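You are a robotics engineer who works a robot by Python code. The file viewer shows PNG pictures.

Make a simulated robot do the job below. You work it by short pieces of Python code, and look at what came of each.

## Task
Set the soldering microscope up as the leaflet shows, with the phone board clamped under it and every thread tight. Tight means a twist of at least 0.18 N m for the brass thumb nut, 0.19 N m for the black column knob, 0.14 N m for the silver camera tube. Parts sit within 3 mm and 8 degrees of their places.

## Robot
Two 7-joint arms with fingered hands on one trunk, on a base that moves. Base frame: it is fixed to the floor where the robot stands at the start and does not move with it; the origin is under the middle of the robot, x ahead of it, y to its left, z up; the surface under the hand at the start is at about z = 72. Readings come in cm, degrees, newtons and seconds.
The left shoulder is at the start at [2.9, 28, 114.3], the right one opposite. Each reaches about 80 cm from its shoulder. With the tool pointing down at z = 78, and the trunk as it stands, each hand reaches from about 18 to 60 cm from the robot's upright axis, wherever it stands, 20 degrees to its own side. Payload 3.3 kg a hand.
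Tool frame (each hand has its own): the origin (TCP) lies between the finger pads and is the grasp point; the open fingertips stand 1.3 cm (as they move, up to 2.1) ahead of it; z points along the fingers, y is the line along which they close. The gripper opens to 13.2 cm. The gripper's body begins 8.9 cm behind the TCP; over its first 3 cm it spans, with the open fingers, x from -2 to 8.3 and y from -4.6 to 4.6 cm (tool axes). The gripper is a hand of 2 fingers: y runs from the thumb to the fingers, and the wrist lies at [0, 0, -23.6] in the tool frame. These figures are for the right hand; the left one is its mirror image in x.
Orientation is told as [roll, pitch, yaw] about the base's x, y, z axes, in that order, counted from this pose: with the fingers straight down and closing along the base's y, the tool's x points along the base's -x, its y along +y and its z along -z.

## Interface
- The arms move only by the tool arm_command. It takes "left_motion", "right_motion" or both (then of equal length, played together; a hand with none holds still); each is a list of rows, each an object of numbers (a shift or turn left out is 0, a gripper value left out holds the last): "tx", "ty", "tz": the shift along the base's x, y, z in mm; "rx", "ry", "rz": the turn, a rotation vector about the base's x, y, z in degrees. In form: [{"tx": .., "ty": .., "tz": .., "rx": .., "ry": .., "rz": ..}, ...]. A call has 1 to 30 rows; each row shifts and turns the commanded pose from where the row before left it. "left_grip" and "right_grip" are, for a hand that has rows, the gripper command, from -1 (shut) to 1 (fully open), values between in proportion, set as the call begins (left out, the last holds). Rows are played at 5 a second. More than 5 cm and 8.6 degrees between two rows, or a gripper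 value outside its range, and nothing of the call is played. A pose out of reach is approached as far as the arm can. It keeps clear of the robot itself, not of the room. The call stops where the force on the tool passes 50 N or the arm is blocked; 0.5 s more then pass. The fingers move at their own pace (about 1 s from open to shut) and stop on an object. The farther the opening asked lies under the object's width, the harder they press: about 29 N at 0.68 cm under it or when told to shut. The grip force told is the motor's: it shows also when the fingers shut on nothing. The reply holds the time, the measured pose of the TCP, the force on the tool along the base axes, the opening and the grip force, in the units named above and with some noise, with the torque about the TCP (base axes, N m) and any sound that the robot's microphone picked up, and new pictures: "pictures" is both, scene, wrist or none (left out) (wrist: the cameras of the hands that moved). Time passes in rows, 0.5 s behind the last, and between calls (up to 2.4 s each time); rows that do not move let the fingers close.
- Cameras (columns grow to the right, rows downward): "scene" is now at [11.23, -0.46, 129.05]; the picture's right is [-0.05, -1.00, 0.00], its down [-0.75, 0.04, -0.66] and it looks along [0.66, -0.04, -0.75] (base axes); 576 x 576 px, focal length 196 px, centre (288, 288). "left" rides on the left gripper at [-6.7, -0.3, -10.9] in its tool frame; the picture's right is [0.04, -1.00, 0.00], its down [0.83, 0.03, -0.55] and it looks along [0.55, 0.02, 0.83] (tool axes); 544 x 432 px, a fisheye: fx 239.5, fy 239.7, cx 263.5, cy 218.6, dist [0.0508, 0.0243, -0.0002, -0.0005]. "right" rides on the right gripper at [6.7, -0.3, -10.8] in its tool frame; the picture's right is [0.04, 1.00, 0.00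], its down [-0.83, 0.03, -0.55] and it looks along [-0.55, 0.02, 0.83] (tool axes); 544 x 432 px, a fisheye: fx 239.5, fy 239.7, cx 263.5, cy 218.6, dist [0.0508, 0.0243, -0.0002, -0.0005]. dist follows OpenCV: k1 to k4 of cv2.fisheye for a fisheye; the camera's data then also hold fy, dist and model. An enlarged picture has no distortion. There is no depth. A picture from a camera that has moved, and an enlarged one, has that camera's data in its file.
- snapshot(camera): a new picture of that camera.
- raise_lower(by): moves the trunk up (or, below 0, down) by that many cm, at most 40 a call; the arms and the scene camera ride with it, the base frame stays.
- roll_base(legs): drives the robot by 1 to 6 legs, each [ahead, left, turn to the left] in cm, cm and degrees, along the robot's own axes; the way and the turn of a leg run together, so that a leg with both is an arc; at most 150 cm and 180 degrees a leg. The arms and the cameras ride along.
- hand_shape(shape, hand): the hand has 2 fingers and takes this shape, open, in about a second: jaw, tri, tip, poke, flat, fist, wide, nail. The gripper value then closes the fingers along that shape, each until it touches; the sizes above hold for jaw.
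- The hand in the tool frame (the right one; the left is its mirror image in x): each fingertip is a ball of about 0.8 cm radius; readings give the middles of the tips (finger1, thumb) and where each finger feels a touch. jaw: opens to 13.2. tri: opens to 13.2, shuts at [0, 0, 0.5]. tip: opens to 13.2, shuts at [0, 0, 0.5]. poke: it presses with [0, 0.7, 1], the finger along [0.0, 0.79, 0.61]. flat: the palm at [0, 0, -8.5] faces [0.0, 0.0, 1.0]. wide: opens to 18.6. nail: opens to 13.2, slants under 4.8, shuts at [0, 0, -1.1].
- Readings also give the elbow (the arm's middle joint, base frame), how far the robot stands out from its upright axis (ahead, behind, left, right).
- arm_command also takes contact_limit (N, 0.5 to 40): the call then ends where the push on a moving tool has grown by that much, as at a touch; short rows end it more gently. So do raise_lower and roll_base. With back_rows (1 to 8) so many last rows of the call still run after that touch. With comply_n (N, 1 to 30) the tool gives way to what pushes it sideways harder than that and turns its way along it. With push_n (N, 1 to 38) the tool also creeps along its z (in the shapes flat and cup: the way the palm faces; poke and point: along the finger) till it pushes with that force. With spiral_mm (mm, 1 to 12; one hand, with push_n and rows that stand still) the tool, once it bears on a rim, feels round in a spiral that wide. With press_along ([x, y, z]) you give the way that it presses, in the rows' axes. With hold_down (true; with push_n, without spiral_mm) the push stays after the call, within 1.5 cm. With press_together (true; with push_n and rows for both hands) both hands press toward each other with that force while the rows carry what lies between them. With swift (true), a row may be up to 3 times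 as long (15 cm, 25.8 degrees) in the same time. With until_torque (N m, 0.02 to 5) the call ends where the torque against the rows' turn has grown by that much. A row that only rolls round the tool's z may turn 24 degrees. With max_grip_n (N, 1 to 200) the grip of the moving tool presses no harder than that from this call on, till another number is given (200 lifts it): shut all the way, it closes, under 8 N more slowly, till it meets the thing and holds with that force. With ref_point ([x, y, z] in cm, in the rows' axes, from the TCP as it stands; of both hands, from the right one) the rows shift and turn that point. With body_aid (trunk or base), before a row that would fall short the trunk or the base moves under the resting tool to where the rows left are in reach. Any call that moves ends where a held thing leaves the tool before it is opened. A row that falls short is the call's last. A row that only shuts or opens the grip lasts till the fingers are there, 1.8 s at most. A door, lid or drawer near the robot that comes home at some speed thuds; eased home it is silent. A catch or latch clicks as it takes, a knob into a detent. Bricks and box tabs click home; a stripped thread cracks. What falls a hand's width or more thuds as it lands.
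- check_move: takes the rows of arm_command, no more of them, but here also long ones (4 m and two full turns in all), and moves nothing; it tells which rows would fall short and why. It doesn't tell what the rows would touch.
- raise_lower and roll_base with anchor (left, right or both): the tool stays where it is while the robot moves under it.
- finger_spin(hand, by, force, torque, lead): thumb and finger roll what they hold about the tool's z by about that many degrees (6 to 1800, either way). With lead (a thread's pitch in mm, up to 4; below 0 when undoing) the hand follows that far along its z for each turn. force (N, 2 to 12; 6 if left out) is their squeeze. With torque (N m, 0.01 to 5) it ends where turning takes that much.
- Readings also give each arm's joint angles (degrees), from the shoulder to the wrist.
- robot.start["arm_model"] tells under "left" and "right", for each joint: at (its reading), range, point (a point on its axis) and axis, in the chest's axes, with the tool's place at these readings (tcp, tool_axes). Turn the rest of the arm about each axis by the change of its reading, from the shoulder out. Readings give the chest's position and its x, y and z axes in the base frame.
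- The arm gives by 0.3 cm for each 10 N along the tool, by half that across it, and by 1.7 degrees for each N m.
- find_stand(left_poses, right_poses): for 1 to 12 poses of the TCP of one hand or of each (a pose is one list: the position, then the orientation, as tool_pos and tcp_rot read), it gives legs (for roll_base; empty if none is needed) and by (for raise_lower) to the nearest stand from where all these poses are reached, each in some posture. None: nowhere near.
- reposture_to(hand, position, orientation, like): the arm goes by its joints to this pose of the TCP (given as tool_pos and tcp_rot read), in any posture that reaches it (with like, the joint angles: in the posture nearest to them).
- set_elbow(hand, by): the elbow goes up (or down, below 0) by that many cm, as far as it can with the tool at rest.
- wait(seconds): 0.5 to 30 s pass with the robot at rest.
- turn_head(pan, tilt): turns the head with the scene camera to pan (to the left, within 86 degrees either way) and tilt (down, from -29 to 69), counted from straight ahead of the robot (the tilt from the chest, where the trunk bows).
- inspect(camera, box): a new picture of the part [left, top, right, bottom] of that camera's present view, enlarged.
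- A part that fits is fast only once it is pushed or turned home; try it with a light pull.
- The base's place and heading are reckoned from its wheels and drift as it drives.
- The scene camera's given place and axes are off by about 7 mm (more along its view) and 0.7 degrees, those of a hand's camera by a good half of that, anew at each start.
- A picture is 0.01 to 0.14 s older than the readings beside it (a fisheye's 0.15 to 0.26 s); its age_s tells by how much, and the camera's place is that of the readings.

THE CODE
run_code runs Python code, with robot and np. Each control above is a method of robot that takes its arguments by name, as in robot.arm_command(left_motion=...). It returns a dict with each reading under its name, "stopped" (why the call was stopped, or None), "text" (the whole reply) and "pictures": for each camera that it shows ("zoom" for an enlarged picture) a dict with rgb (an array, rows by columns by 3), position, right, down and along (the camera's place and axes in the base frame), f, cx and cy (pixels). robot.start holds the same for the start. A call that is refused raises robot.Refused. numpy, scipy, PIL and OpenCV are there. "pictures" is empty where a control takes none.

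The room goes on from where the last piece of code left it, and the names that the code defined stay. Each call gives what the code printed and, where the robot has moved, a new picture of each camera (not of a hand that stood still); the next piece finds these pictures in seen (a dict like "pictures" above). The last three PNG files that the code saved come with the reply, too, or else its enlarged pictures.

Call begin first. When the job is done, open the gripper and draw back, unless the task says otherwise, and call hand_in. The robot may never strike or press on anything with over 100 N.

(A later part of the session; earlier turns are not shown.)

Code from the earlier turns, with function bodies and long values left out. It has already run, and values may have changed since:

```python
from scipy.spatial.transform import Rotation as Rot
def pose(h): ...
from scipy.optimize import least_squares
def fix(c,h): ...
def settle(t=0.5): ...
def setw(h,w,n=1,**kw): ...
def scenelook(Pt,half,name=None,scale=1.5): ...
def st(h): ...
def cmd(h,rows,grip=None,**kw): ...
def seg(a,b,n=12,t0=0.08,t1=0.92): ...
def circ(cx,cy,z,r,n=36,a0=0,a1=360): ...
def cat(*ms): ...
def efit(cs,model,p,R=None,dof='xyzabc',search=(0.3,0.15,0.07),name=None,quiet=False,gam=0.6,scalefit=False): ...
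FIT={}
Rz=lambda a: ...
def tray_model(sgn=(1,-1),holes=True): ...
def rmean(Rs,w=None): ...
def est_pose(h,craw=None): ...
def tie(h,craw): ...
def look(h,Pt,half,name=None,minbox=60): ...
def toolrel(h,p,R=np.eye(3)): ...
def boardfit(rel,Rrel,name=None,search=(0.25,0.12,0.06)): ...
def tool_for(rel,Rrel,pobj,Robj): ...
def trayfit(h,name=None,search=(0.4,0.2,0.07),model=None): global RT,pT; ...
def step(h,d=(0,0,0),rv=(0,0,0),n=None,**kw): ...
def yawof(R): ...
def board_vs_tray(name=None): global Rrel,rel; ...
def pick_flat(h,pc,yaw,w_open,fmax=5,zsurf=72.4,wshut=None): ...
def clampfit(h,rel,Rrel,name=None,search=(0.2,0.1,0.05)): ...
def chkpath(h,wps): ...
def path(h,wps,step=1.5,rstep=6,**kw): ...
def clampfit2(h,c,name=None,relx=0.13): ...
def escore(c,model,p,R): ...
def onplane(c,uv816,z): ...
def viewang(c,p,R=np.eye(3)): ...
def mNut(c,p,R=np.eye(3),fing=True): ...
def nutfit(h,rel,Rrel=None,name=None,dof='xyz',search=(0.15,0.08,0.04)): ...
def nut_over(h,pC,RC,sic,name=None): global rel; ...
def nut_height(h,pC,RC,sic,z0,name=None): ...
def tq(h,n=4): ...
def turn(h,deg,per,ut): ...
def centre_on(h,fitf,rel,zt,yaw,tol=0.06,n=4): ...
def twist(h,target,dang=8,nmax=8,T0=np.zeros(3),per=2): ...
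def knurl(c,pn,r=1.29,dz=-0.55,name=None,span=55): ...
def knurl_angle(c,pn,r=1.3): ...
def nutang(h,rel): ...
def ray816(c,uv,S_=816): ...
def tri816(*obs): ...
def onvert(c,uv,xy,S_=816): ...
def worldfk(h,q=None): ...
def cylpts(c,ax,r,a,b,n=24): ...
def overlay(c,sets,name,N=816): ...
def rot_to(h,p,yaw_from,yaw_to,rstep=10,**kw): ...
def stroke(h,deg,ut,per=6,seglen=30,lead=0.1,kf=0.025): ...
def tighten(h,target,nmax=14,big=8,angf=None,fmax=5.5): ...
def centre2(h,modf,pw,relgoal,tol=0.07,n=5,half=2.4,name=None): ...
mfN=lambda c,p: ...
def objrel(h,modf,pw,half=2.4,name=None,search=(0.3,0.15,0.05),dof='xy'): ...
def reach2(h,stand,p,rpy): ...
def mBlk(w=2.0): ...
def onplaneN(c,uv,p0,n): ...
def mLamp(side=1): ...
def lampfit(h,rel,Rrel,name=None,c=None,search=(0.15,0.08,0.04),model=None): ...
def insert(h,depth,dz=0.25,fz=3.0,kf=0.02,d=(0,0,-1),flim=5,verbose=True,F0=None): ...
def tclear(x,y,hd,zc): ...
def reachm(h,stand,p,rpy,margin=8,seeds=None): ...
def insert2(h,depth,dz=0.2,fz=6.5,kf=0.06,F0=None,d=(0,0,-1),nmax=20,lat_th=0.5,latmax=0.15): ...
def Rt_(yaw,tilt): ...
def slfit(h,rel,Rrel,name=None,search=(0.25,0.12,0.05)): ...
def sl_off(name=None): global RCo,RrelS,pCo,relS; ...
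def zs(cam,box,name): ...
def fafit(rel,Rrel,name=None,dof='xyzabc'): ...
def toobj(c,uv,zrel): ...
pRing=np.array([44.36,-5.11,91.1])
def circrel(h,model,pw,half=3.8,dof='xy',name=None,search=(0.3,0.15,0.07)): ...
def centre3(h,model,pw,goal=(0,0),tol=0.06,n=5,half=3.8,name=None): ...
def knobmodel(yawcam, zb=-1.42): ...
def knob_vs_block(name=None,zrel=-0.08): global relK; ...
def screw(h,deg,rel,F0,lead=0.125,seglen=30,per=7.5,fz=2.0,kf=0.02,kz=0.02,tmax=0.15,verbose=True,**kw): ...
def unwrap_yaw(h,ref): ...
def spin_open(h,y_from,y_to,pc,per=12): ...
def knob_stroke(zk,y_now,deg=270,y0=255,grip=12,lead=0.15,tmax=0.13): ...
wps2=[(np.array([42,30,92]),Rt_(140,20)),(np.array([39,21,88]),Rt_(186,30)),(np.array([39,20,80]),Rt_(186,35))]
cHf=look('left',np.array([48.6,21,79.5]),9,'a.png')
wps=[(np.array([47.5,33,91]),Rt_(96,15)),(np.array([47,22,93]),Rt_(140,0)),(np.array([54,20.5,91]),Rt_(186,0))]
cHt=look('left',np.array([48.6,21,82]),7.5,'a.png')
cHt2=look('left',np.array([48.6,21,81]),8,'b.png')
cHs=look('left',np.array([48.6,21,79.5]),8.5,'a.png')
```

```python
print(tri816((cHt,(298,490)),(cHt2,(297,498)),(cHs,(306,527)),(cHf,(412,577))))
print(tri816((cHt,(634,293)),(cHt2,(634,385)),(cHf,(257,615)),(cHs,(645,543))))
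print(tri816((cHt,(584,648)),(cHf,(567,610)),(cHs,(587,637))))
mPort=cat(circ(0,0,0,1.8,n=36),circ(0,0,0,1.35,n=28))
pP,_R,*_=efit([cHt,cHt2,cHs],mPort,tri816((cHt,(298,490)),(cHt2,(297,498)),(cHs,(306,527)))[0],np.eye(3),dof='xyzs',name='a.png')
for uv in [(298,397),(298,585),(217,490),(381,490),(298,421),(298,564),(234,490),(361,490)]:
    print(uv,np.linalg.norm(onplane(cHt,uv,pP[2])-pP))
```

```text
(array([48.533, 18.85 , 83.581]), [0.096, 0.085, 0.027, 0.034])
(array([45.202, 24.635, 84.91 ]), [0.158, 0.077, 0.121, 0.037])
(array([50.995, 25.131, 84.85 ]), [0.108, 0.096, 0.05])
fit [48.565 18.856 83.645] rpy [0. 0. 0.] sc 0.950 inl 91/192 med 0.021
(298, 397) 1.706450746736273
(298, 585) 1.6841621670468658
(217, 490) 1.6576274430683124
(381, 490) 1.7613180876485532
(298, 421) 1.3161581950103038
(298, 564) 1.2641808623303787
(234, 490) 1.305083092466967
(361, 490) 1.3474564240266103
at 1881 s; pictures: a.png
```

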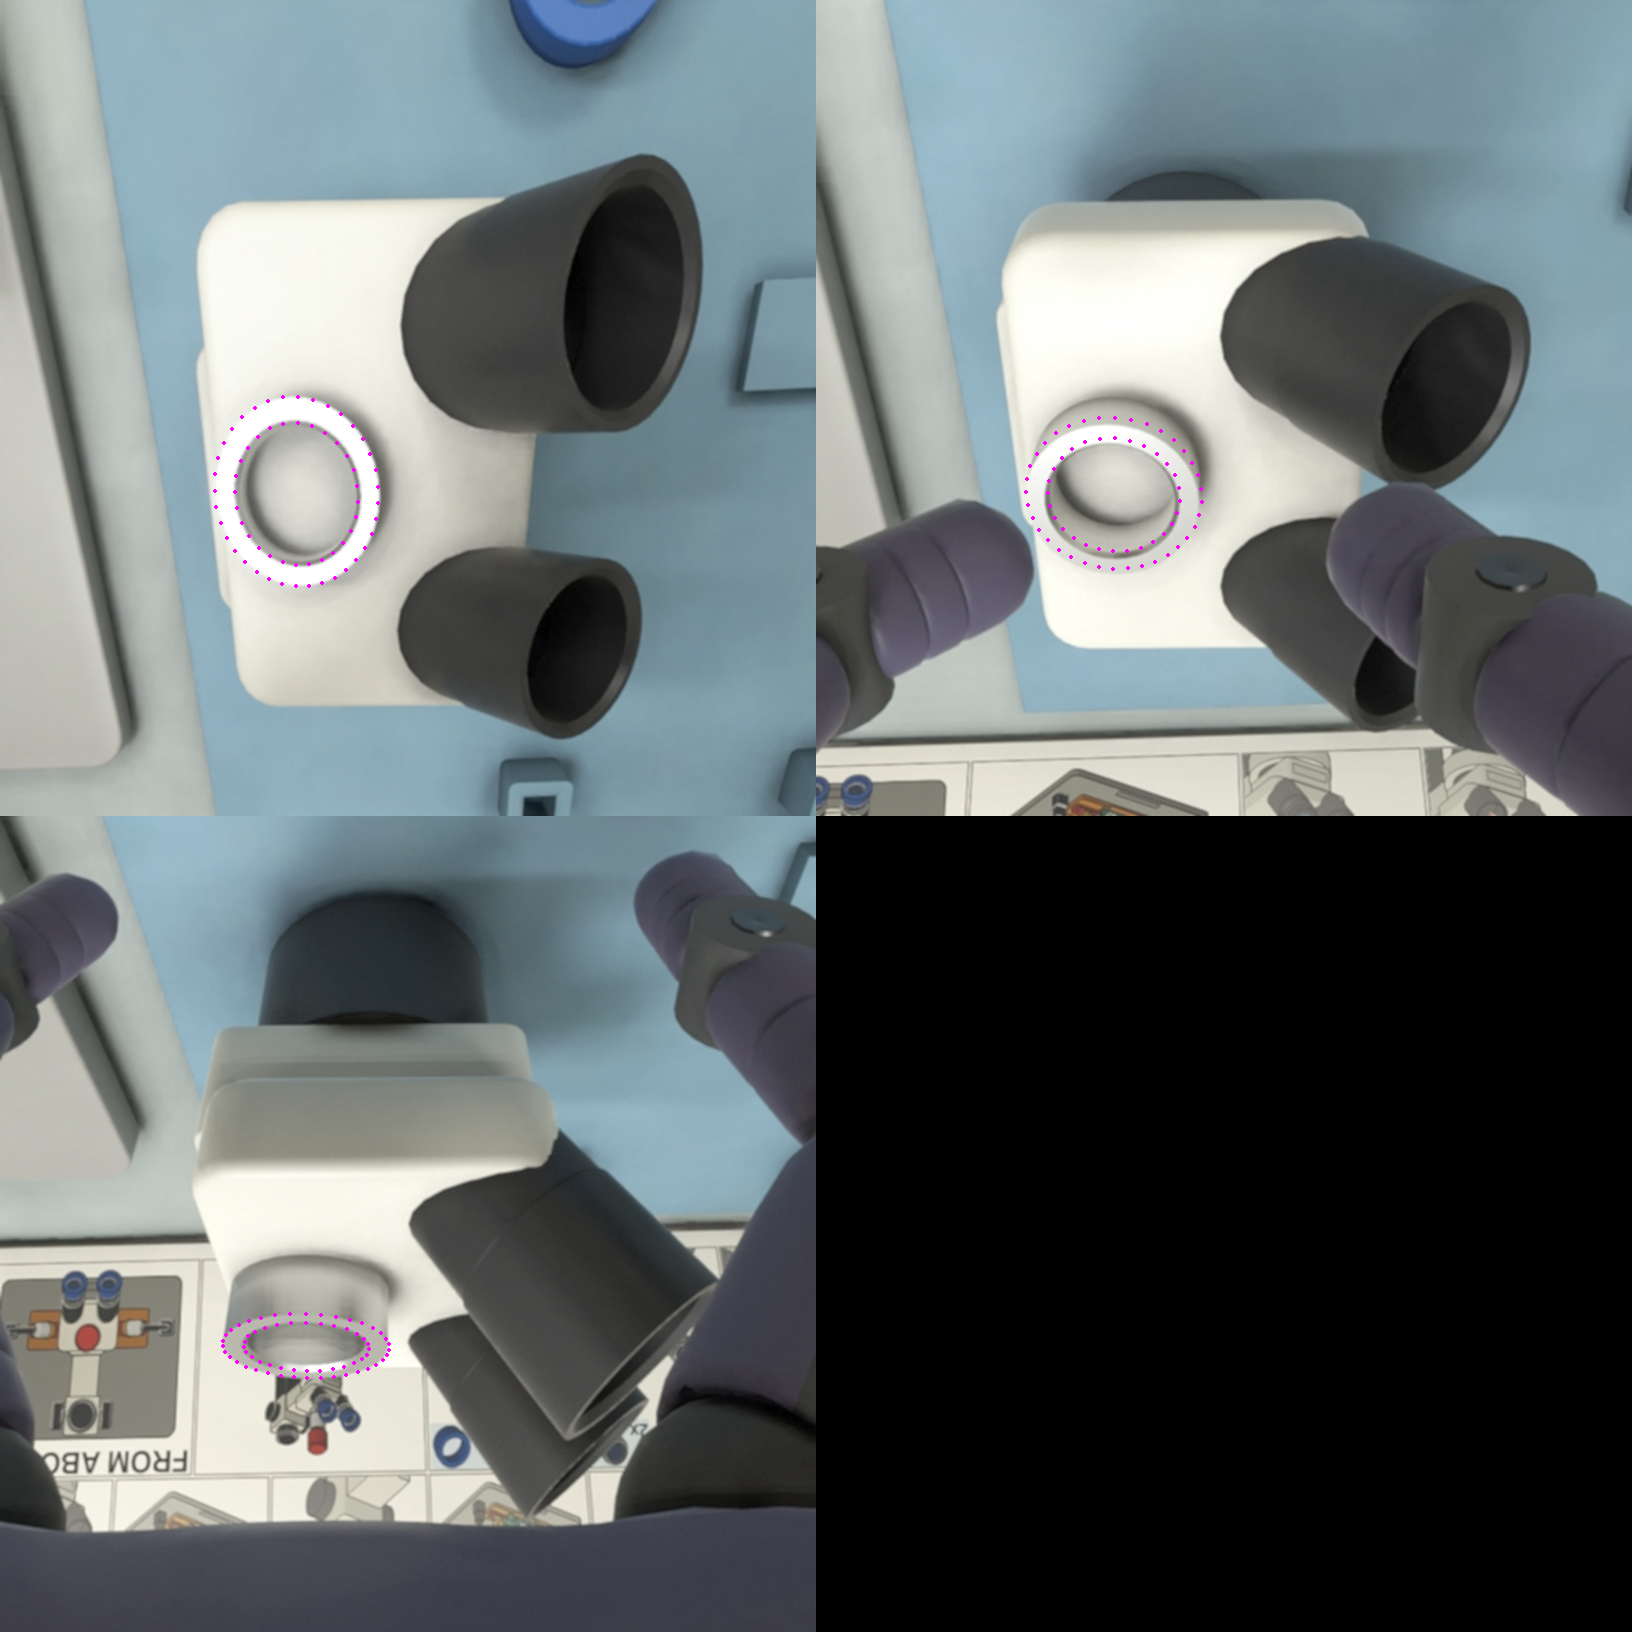

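```python
def ray_(c,uv):
    a=onplane(c,uv,0.0); o=np.array(fix(c)['position']) if False else None
    b=onplane(c,uv,50.0); d=a-b; d/=np.linalg.norm(d)
    return b,d
def tangent_circle(obs,x0):
    # vertical cylinder: obs = (cam, uv)
    L=[ray_(c,uv) for c,uv in obs]
    def res(x):
        out=[]
        for b,d in L:
            n=np.array([-d[1],d[0]]); n/=np.linalg.norm(n)
            out.append(abs(n@(x[:2]-b[:2]))-x[2])
        return out
    s=least_squares(res,x0); return s.x,np.round(s.fun,3)
print(tangent_circle([(cHs,(261,200)),(cHs,(486,200)),(cHs,(270,145)),(cHs,(480,145)),(cHf,(288,250)),(cHf,(535,250)),(cHf,(291,170)),(cHf,(532,170))],[48.5,20,3.1]))
RH=Rz(94.7); oH=np.array([48.46,20.1,72.4])
def onface(c,uv,axis,val):
    b,d=ray_(c,uv); bl=RH.T@(b-oH); dl=RH.T@d; t=(val-bl[axis])/dl[axis]; return (bl+t*dl).round(2)
print('port',RH.T@(pP-oH))
print('prism top edges z=82.3?')
for zt in [9.6,9.9]:
    print(zt,[onface(cHt,uv,2,zt) for uv in [(370,199),(360,706),(203,320),(233,620),(530,490)]])
    print(zt,[onface(cHt2,uv,2,zt) for uv in [(350,648),(228,600)]])
print('side view, face Y=+4.6', [onface(cHs,uv,1,4.6) for uv in [(380,262),(380,352),(196,350),(556,300)]])
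print('side view, face Y=+3.0', [onface(cHs,uv,1,3.0) for uv in [(380,208),(212,225),(528,225),(197,325)]])
print('front view X=3.6', [onface(cHf,uv,0,3.6) for uv in [(410,260),(410,388),(283,330),(541,330)]])
print('front view X=4.2', [onface(cHf,uv,0,4.2) for uv in [(410,391),(410,490),(193,430),(634,430)]])
print('barrel bottom', onplane(cHs,(375,77),72.45)-oH, onplane(cHf,(412,98),72.45)-oH)
```

```text
(array([48.597, 20.148,  3.249]), array([ 0.01 , -0.005,  0.003,  0.022, -0.006, -0.031, -0.012,  0.019]))
port [-1.249 -0.003 11.245]
prism top edges z=82.3?
9.6 [array([0.34, 4.82, 9.6 ]), array([-0.06, -4.85,  9.6 ]), array([-3.1 ,  3.07,  9.6 ]), array([-3.14, -2.7 ,  9.6 ]), array([ 3.89, -0.04,  9.6 ])]
9.6 [array([-0.49, -5.17,  9.6 ]), array([-3.22, -3.7 ,  9.6 ])]
9.9 [array([0.34, 4.76, 9.9 ]), array([-0.05, -4.76,  9.9 ]), array([-3.05,  3.04,  9.9 ]), array([-3.09, -2.64,  9.9 ]), array([ 3.83, -0.03,  9.9 ])]
9.9 [array([-0.47, -4.92,  9.9 ]), array([-3.16, -3.48,  9.9 ])]
side view, face Y=+4.6 [array([0.37, 4.6 , 7.89]), array([0.38, 4.6 , 9.9 ]), array([-2.91,  4.6 ,  9.81]), array([3.67, 4.6 , 8.84])]
side view, face Y=+3.0 [array([0.31, 3.  , 5.01]), array([-3.61,  3.  ,  5.47]), array([3.74, 3.  , 5.61]), array([-3.48,  3.  ,  8.21])]
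front view X=3.6 [array([ 3.6 , -0.15,  4.76]), array([ 3.6 , -0.12,  7.75]), array([3.6 , 2.65, 6.37]), array([ 3.6 , -3.01,  6.49])]
front view X=4.2 [array([ 4.2 , -0.13,  7.99]), array([ 4.2 , -0.11, 10.05]), array([4.2 , 4.34, 8.73]), array([ 4.2 , -4.72,  8.92])]
barrel bottom [-3.035 -0.114  0.05 ] [0.006 2.858 0.05 ]
at 1881 s; pictures: none, as the robot has not moved
```

```python
oH=np.array([48.52,20.13,72.4]); RH=Rz(94.7)
setw('left',6,n=2)
tg=oH+RH@np.array([0.4,0,9.3])
wps=[(np.array([40.5,19.5,91]),Rt_(186,5)),(np.array([46,21,93]),Rt_(140,0)),(np.array([tg[0],tg[1],90]),Rt_(94.7,0))]
print(chkpath('left',wps+[(tg,Rt_(94.7,0)),(tg+np.array([0,0,19]),Rt_(94.7,0)),(np.array([45,8,102]),Rt_(150,0)),(np.array([44,-5.1,102]),Rt_(185.5,0)),(np.array([44,-5.1,95]),Rt_(185.5,0))]))
r=path('left',wps,step=2,rstep=7); setw('left',11.6,n=3); settle(0.5); st('left')
cg0=look('left',oH+np.array([0,1,9]),7.5,'a.png')
q,_R,*_=efit([cg0],circ(0,0,0,1.7,n=36),pP,np.eye(3),dof='xy',name='b.png')
```

```text
(17, 'every row is in reach\nleft fingertips at the last pose, as now bent (base frame): [[44.2, -9.0, 94.5], [43.5, -1.5, 94.6]]')
left pos [48.58, 20.55, 89.87] rot [0.1, 0.0, 94.6] F [-0.5, -0.2, 0.2] T [-0.02, 0.02, -0.03] w 11.4 gf 0.0 stop: None
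   tips [[0.01, 6.61, 0.44], [0.05, -6.67, 0.55]] touch None sound None
fit [48.547 18.805 83.645] rpy [0. 0. 0.] sc 1.000 inl 35/36 med 0.011
at 1889 s; pictures: scene, left, a.png, b.png
```

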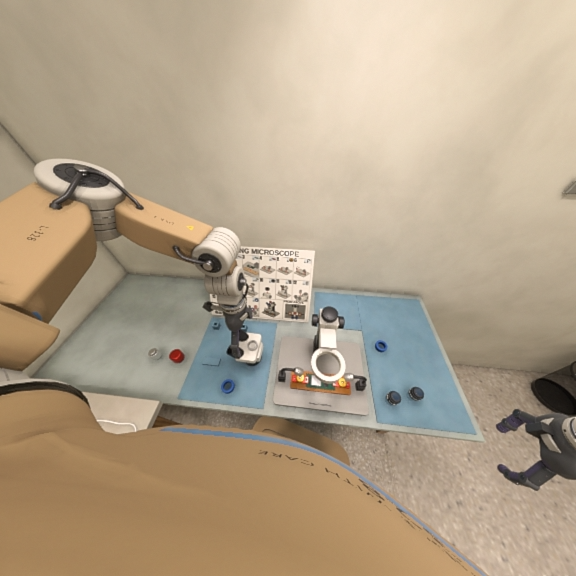

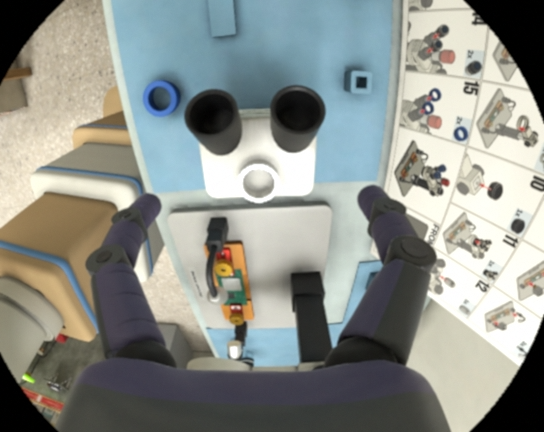

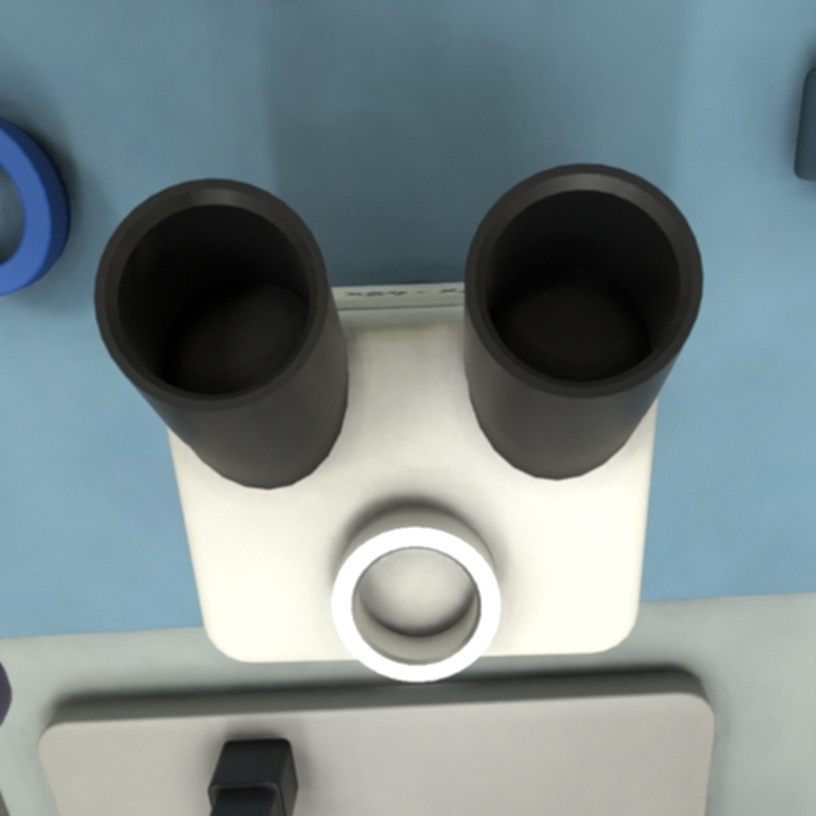

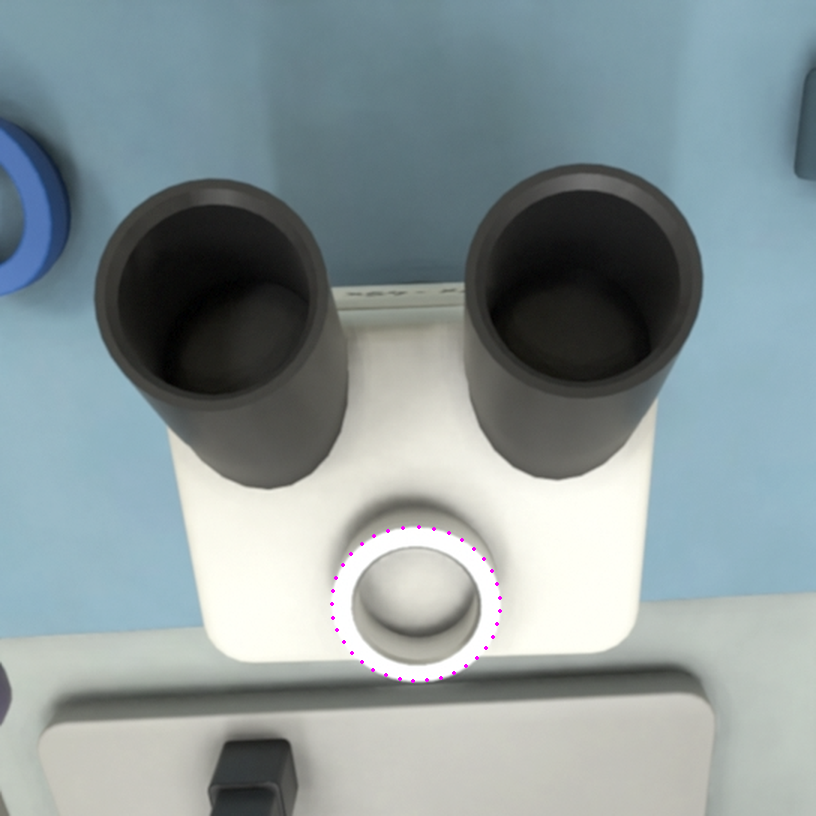

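```python
def Ry(a): return Rot.from_rotvec([0,np.radians(a),0]).as_matrix()
def Rx(a): return Rot.from_rotvec([np.radians(a),0,0]).as_matrix()
def xf(m,R,t): return (m[0]@R.T+np.array(t), m[1]@R.T)
mMouth=cat(circ(0,0,0,1.8,n=40))
for p_m in [np.array([45.2,24.63,84.9]),np.array([51.0,25.13,84.85])]:
    for cs_ in [[cHt,cHf,cg0]]:
        q,Q,*_=efit(cs_,mMouth,p_m,RH@Ry(40),dof='xyzabs',search=(0.3,0.15,0.07),name='c.png')
        print(RH.T@(q-oH),RH.T@Q[:,2],np.degrees(np.arccos(Q[2,2])),FIT['sc']*1.8)
r=path('left',[(tg+np.array([0,0,2.5]),Rt_(94.7,0)),(tg,Rt_(94.7,0))],step=0.8,contact_limit=5); settle(0.6); st('left')
cg1=look('left',oH+np.array([0,1.5,10]),7.5,'a.png')
scenelook(oH+np.array([0,0,9]),9,'b.png')
```

```text
fit [45.227 24.768 84.917] rpy [-3.17 34.46 92.87] sc 0.955 inl 57/120 med 0.021
[ 4.892  2.902 12.517] [0.566 0.037 0.823] 34.58929445063028 1.7188497626248058
fit [51.005 25.221 84.909] rpy [ 1.91 35.8  95.89] sc 0.976 inl 59/120 med 0.021
[ 4.87  -2.894 12.509] [ 0.585 -0.021  0.811] 35.84846828364427 1.7576171879317979
left pos [48.49, 20.52, 81.58] rot [0.1, 0.0, 94.6] F [0.5, -0.3, 0.2] T [-0.01, -0.02, 0.01] w 11.4 gf 0.0 stop: None
   tips [[0.01, 6.61, 0.44], [0.05, -6.67, 0.55]] touch None sound None
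at 1893 s; pictures: scene, left, c.png, a.png, b.png
```

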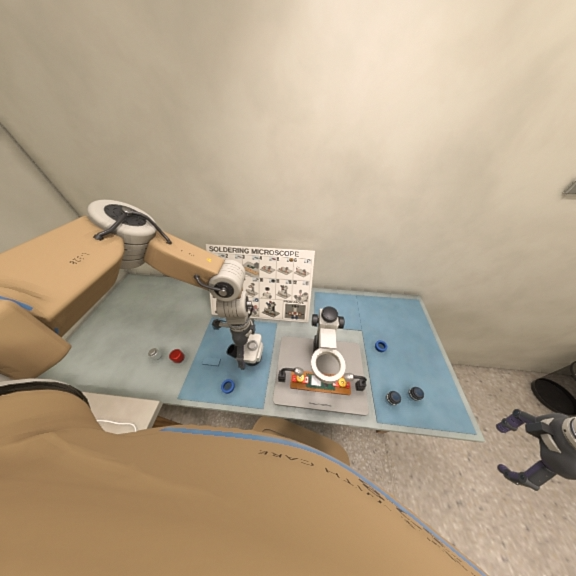

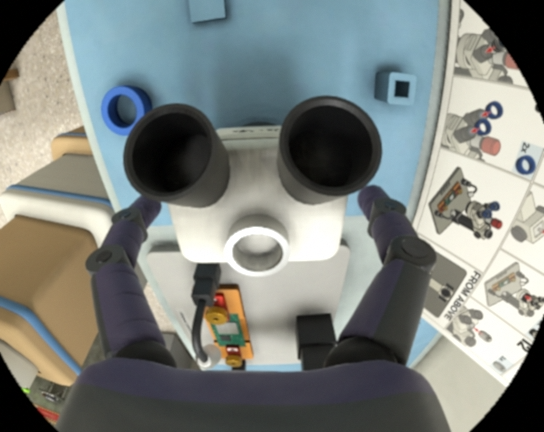

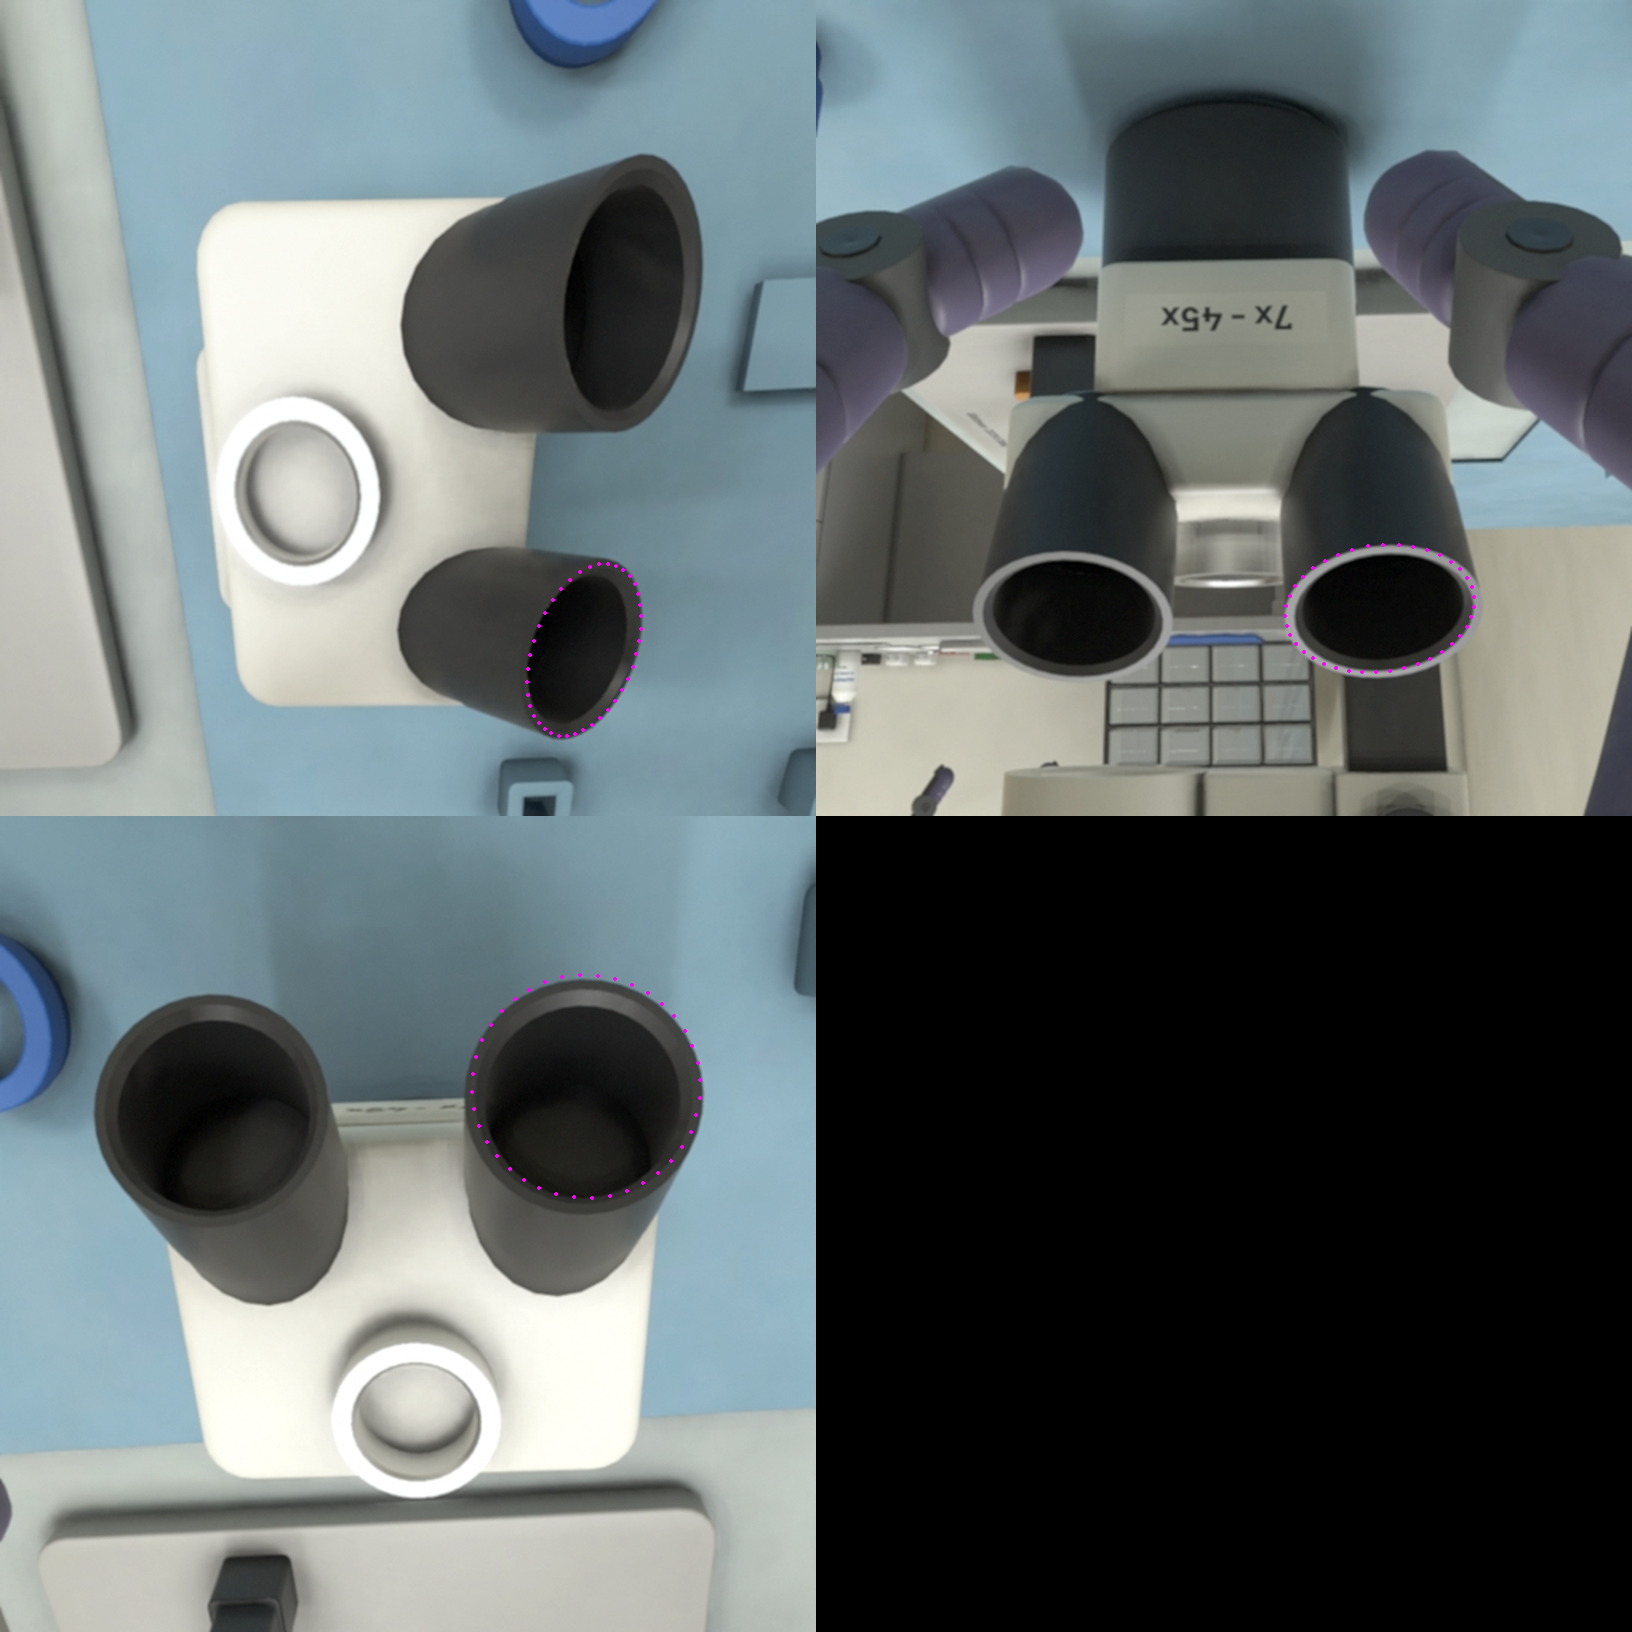

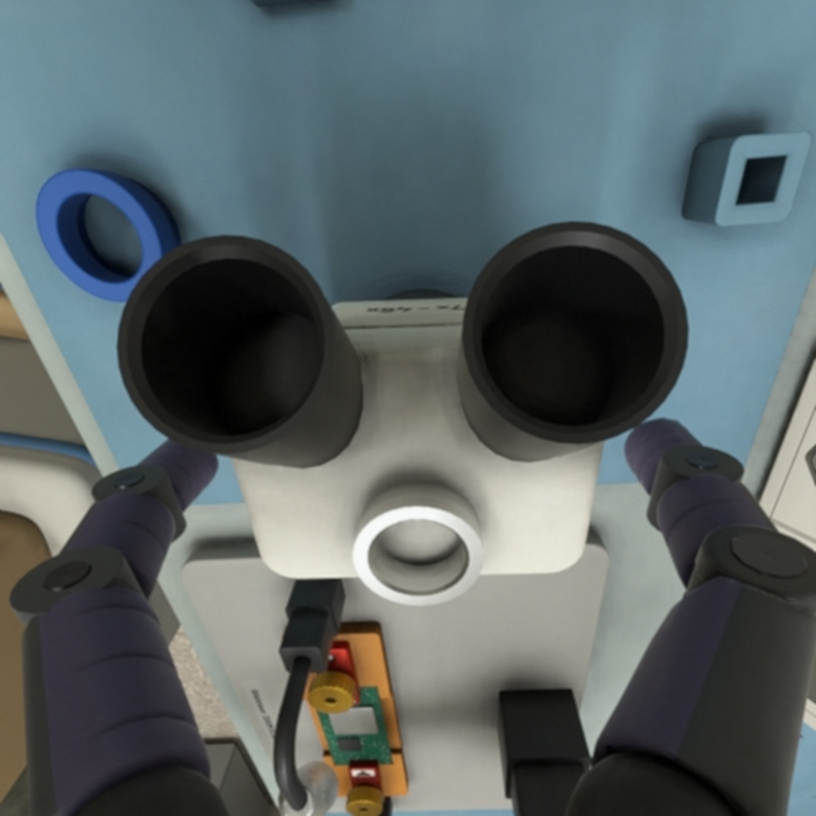

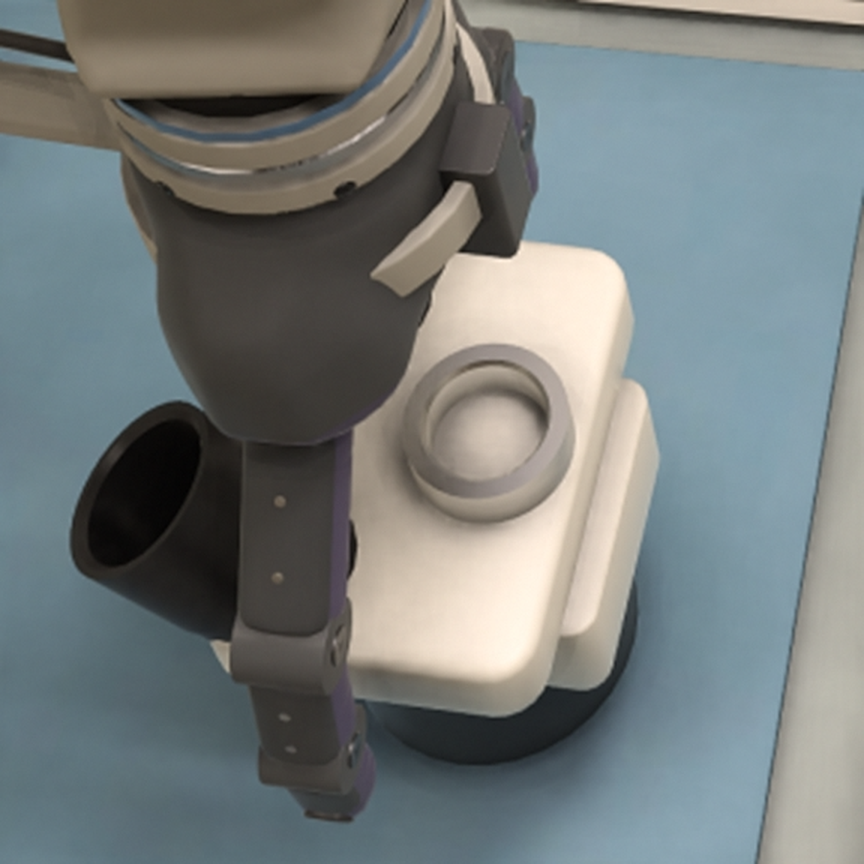

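```python
obs=[(cHf,+1,[(257,551),(270,680),(157,612),(358,620)]),(cHf,-1,[(570,545),(560,677),(469,612),(666,605)]),
(cg0,+1,[(210,179),(215,411),(95,295),(329,300)]),(cg0,-1,[(582,164),(580,398),(465,285),(703,275)]),
(cg1,+1,[(222,236),(235,458),(118,345),(338,360)]),(cg1,-1,[(580,223),(565,445),(462,345),(688,325)]),
(cHt,+1,[(650,154),(703,270),(612,432),(549,330)]),(cHt,-1,[(641,610),(560,738),(521,680),(600,558)])]
camid={id(c):i for i,c in enumerate([cHf,cg0,cg1,cHt])}
RY=[(camid[id(c)],sg,[ray_(c,uv) for uv in uvs]) for c,sg,uvs in obs]
def res(x):
    X,Y,Z,r_,sl=x[:5]; out=[]
    for ci,sg,rs in RY:
        sh=x[5+3*ci:8+3*ci]
        cen=oH+RH@np.array([X,sg*Y,Z])+sh; n=RH@np.array([np.sin(np.radians(sl)),0,np.cos(np.radians(sl))])
        for b,d in rs:
            t=(cen-b)@n/(d@n); out.append((np.linalg.norm(b+t*d-cen)-r_)/0.02)
    return np.r_[out,x[5:]/0.08]
s_=least_squares(res,np.r_[4.85,2.9,12.55,1.85,40,np.zeros(12)]); print(s_.x[:5],s_.x[5:].reshape(-1,3),np.round(s_.fun[:32]*0.02,2))
# silhouettes of the tubes in the side view
for a,b in [((412,413),(568,620)),((560,315),(716,463))]:
    for Yp in [2.9]:
        A_=onface(cHs,a,1,Yp); B_=onface(cHs,b,1,Yp); print(A_,B_,np.degrees(np.arctan2((B_-A_)[0],(B_-A_)[2])))
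```

```text
[ 4.756  2.89  12.529  1.849 34.645] [[ 0.078  0.034  0.008]
 [-0.039 -0.022 -0.015]
 [ 0.084 -0.033 -0.014]
 [-0.041  0.028  0.02 ]] [ 0.02 -0.04  0.01  0.02 -0.    0.06 -0.01 -0.01  0.   -0.03  0.01 -0.02
 -0.03 -0.   -0.02  0.    0.03  0.02  0.01  0.03 -0.01 -0.01  0.01 -0.01
 -0.    0.05 -0.01  0.07 -0.03 -0.02 -0.05 -0.02]
[ 0.92  2.9  10.14] [ 3.3   2.9  13.67] 33.98867474820152
[4.09 2.9  7.97] [ 6.39  2.9  11.18] 35.622010641749135
at 1893 s; pictures: none, as the robot has not moved
```

```python
Rm=Ry(35)
def toH(c,uv,z,oo=None,RR=None): return onface(c,uv,2,z)
mo=circ(0,0,0,1.85,n=24,a0=-100,a1=100)
mHead=cat(circ(-1.25,0,11.25,1.7,n=32),xf(mo,Rm,[4.78,2.89,12.53]),xf(mo,Rm,[4.78,-2.89,12.53]))
qH,QH,*_=efit([cg1],mHead,oH,RH,dof='xyzabc',name='a.png')
qH,QH,*_=efit([cg1],mHead,oH,RH,dof='xyzc')
oH_,RH_=oH,RH; oH,RH=qH,QH
e1=[onface(cg1,uv,2,9.8) for uv in [(238,475),(258,550)]]; e2=[onface(cg1,uv,2,9.8) for uv in [(601,460),(588,545)]]
e3=[onface(cg1,uv,2,9.9) for uv in [(290,578),(350,577)]]; e4=[onface(cg1,uv,2,9.9) for uv in [(490,574),(550,572)]]
e5=[onface(cg1,uv,2,4.9) for uv in [(345,302),(460,298)]]
print(e1,e2,e3,e4,e5)
mHead=cat(mHead,seg(*e1,n=8),seg(*e2,n=8),seg(*e3,n=6),seg(*e4,n=6),seg(*e5,n=14))
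def hfit(rel,Rrel,name=None,dof='xyzabc',search=(0.3,0.15,0.07)):
    p,R=pose('left'); pw=p+R@rel; Rw=R@Rrel
    c=look('left',pw+Rw@np.array([1.5,0,10]),7.0)
    q,Q,*_=efit([c],mHead,pw,Rw,dof=dof,name=name,search=search)
    return (q,Q)+toolrel('left',q,Q)+(c,)
relH,RrelH=toolrel('left',qH,QH); print(relH,RrelH)
T0,F0=tq('left',5); print(T0,F0)
setw('left',9.9,n=2); r=cmd('left',[{}]*4,grip=-1,max_grip_n=60); st('left')
q,Q,relH0,RrelH0,c=hfit(relH,RrelH); print(relH0,RrelH0)
p,R=pose('left')
r=path('left',[(p+np.array([0,0,1.6]),R)],step=0.3); settle(0.8); st('left')
T1,F1=tq('left',8); print(T1-T0,F1-F0)
q,Q,relH,RrelH,c=hfit(relH0,RrelH0,'b.png'); print(relH,RrelH)
scenelook(oH+np.array([0,0,9]),9,'c.png')
```

```text
fit [48.502 20.655 72.164] rpy [ 0.12 -2.72 94.44] sc 1.000 inl 50/80 med 0.006
fit [48.567 20.097 72.369] rpy [ 0.    0.   94.43] sc 1.000 inl 77/80 med 0.004
[array([0.57, 4.73, 9.8 ]), array([-2.04,  4.82,  9.8 ])] [array([ 0.72, -4.8 ,  9.8 ]), array([-2.15, -4.89,  9.8 ])] [array([-3.1 ,  4.05,  9.9 ]), array([-3.11,  2.21,  9.9 ])] [array([-3.12, -2.06,  9.9 ]), array([-3.09, -3.86,  9.9 ])] [array([3.81, 2.21, 4.9 ]), array([ 3.81, -1.39,  4.9 ])]
[ 0.464 -0.031  9.261] [[-1.    -0.003 -0.   ]
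 [-0.003  1.     0.001]
 [ 0.     0.001 -1.   ]]
[-0.002  0.    -0.006] [-0.64 -0.06 -0.18]
left pos [48.52, 20.52, 81.57] rot [0.1, 0.0, 94.6] F [0.3, -0.3, 0.1] T [0.03, 0.03, -0.03] w 8.66 gf 29.1 stop: None
   tips [[0.08, 5.29, 0.48], [-0.05, -5.29, 0.42]] touch [[0.03, 4.8, 0.48], [0.05, -4.79, 0.45]] sound None
fit [48.526 20.117 72.377] rpy [ 0.12 -0.12 94.4 ] sc 1.000 inl 101/122 med 0.007
[0.441 0.021 9.248] [[-1.    -0.003  0.002]
 [-0.003  1.    -0.001]
 [-0.002 -0.001 -1.   ]]
left pos [48.56, 20.61, 83.16] rot [0.1, 0.0, 94.6] F [0.3, -0.1, -9.3] T [0.0, -0.02, -0.01] w 8.7 gf 29.2 stop: None
   tips [[0.03, 5.33, 0.59], [-0.05, -5.29, 0.42]] touch [[-0.02, 4.84, 0.59], [0.02, -4.75, 0.35]] sound None
[-0.002  0.001 -0.003] [ 0.79   0.235 -9.145]
fit [48.535 20.167 73.863] rpy [ 0.32 -0.14 94.38] sc 1.000 inl 96/122 med 0.006
[0.433 0.059 9.306] [[-1.    -0.003  0.002]
 [-0.003  1.    -0.004]
 [-0.002 -0.004 -1.   ]]
at 1905 s; pictures: scene, left, a.png, b.png, c.png
```

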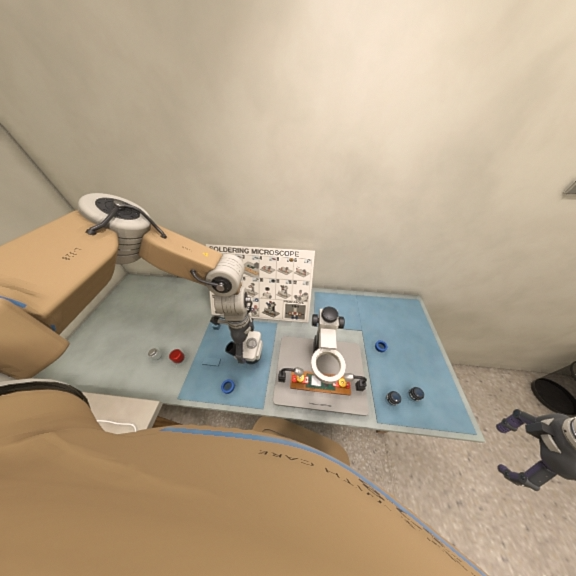

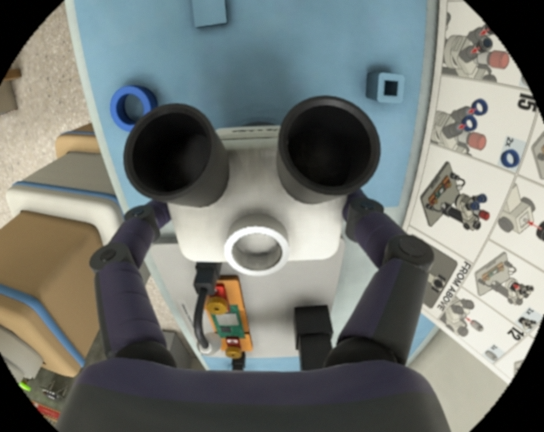

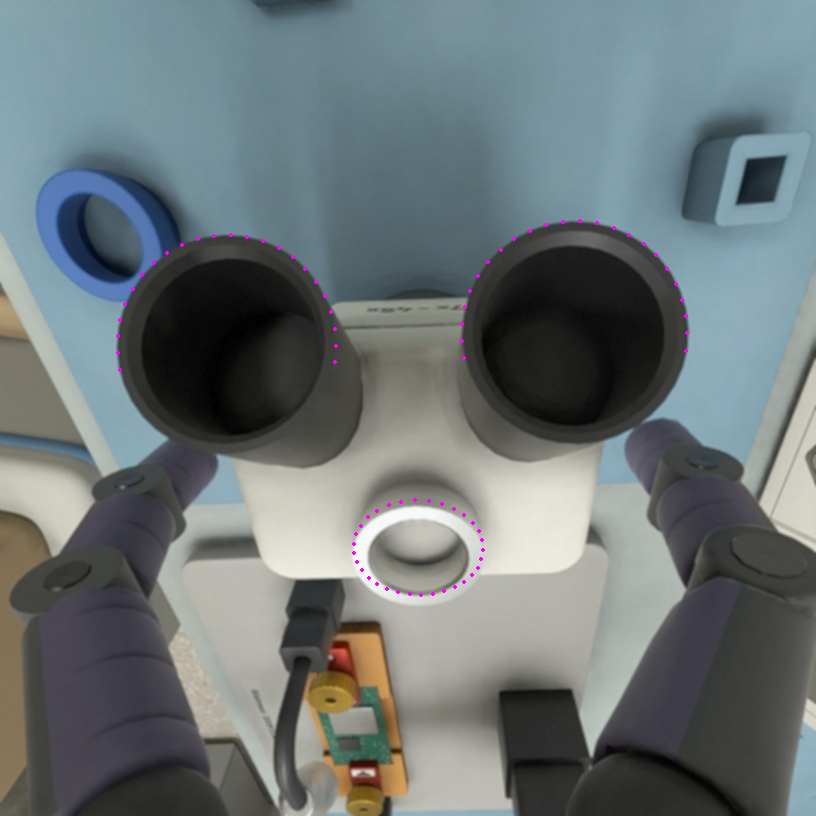

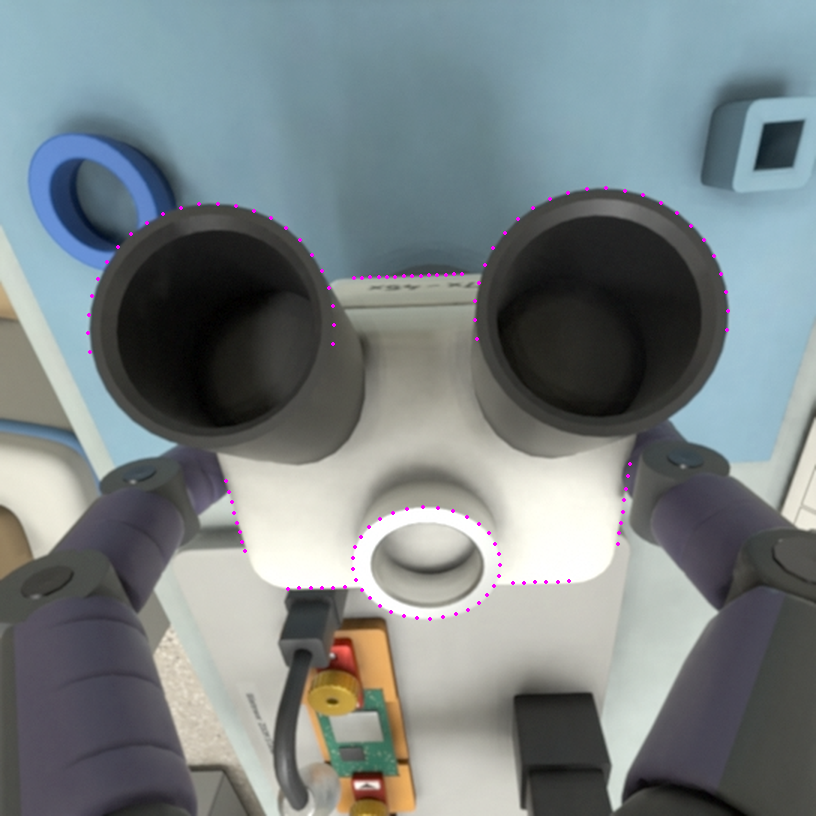

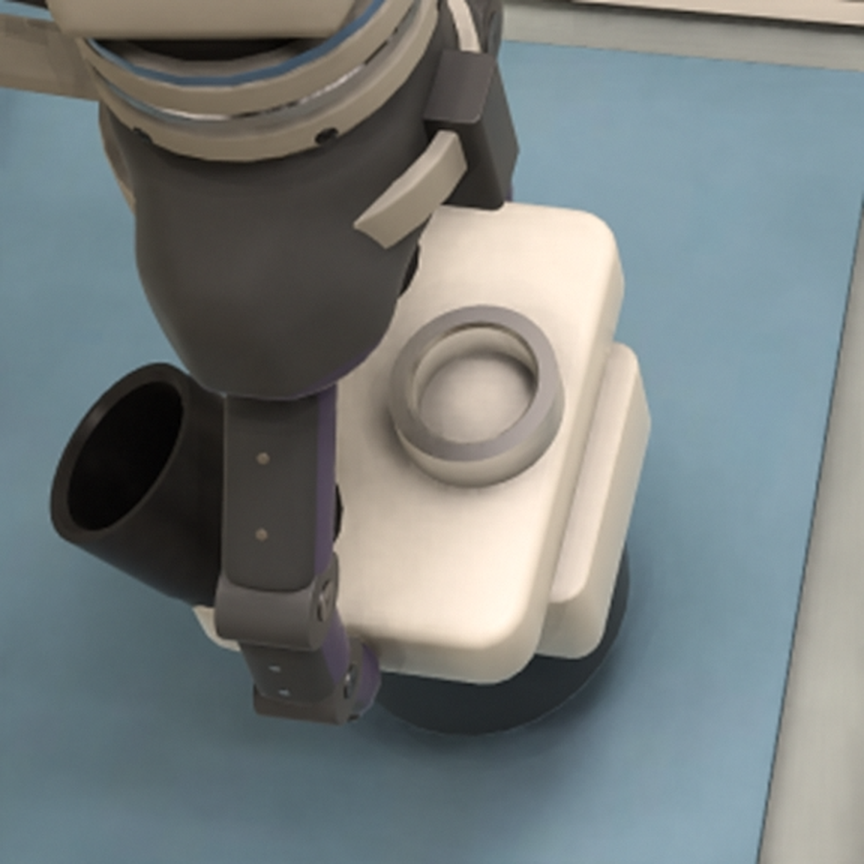

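```python
wr=[(np.array([42,-32,92]),Rt_(90,-10)),(np.array([45.5,-20,88.8]),Rt_(95.5,-35))]
print(chkpath('right',wr))
wl=[(np.array([48.3,20.5,96]),Rt_(94.6,0)),(np.array([46,15,102.3]),Rt_(130,0)),(np.array([43,6.5,102.3]),Rt_(185.7,0))]
print(chkpath('left',wl+[(np.array([44,-5.1,102.3]),Rt_(185.7,0)),(np.array([44,-5.1,95]),Rt_(185.7,0))]))
r=path('right',wr,step=2,rstep=6); st('right')
r=path('left',wl,step=1.0,rstep=4); settle(0.8); st('left')
q,Q,relH,RrelH,c=hfit(relH,RrelH); print(relH,RrelH)
cR=look('left',pRing,6.5,'a.png')
cRr=look('right',pRing,7,'b.png')
```

```text
(4, 'every row is in reach\nright fingertips at the last pose, as now bent (base frame): [[41.4, -20.0, 88.2], [49.3, -19.3, 88.3]]')
(10, 'every row is in reach\nleft fingertips at the last pose, as now bent (base frame): [[44.6, -10.5, 94.4], [43.5, 0.1, 94.5]]')
right pos [45.52, -19.88, 88.77] rot [0.0, -35.1, 95.5] F [0.4, 0.0, -0.2] T [-0.04, 0.0, 0.03] w 6.18 gf 0.1 stop: None
   tips [[-0.01, 3.88, 0.59], [-0.01, -4.02, 0.56]] touch None sound None
left pos [43.08, 6.32, 102.35] rot [-0.1, 0.1, -174.3] F [0.4, -0.1, -9.5] T [-0.02, -0.02, 0.0] w 8.7 gf 29.7 stop: None
   tips [[0.03, 5.33, 0.59], [-0.05, -5.29, 0.42]] touch [[0.06, 4.77, 0.6], [0.03, -4.85, 0.34]] sound None
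fit [43.519  6.44  92.998] rpy [  -0.04   -0.21 -174.39] sc 1.000 inl 87/122 med 0.007
[0.421 0.012 9.394] [[-1.    -0.002  0.005]
 [-0.002  1.     0.   ]
 [-0.005  0.    -1.   ]]
at 1917 s; pictures: scene, right, left, a.png, b.png
```

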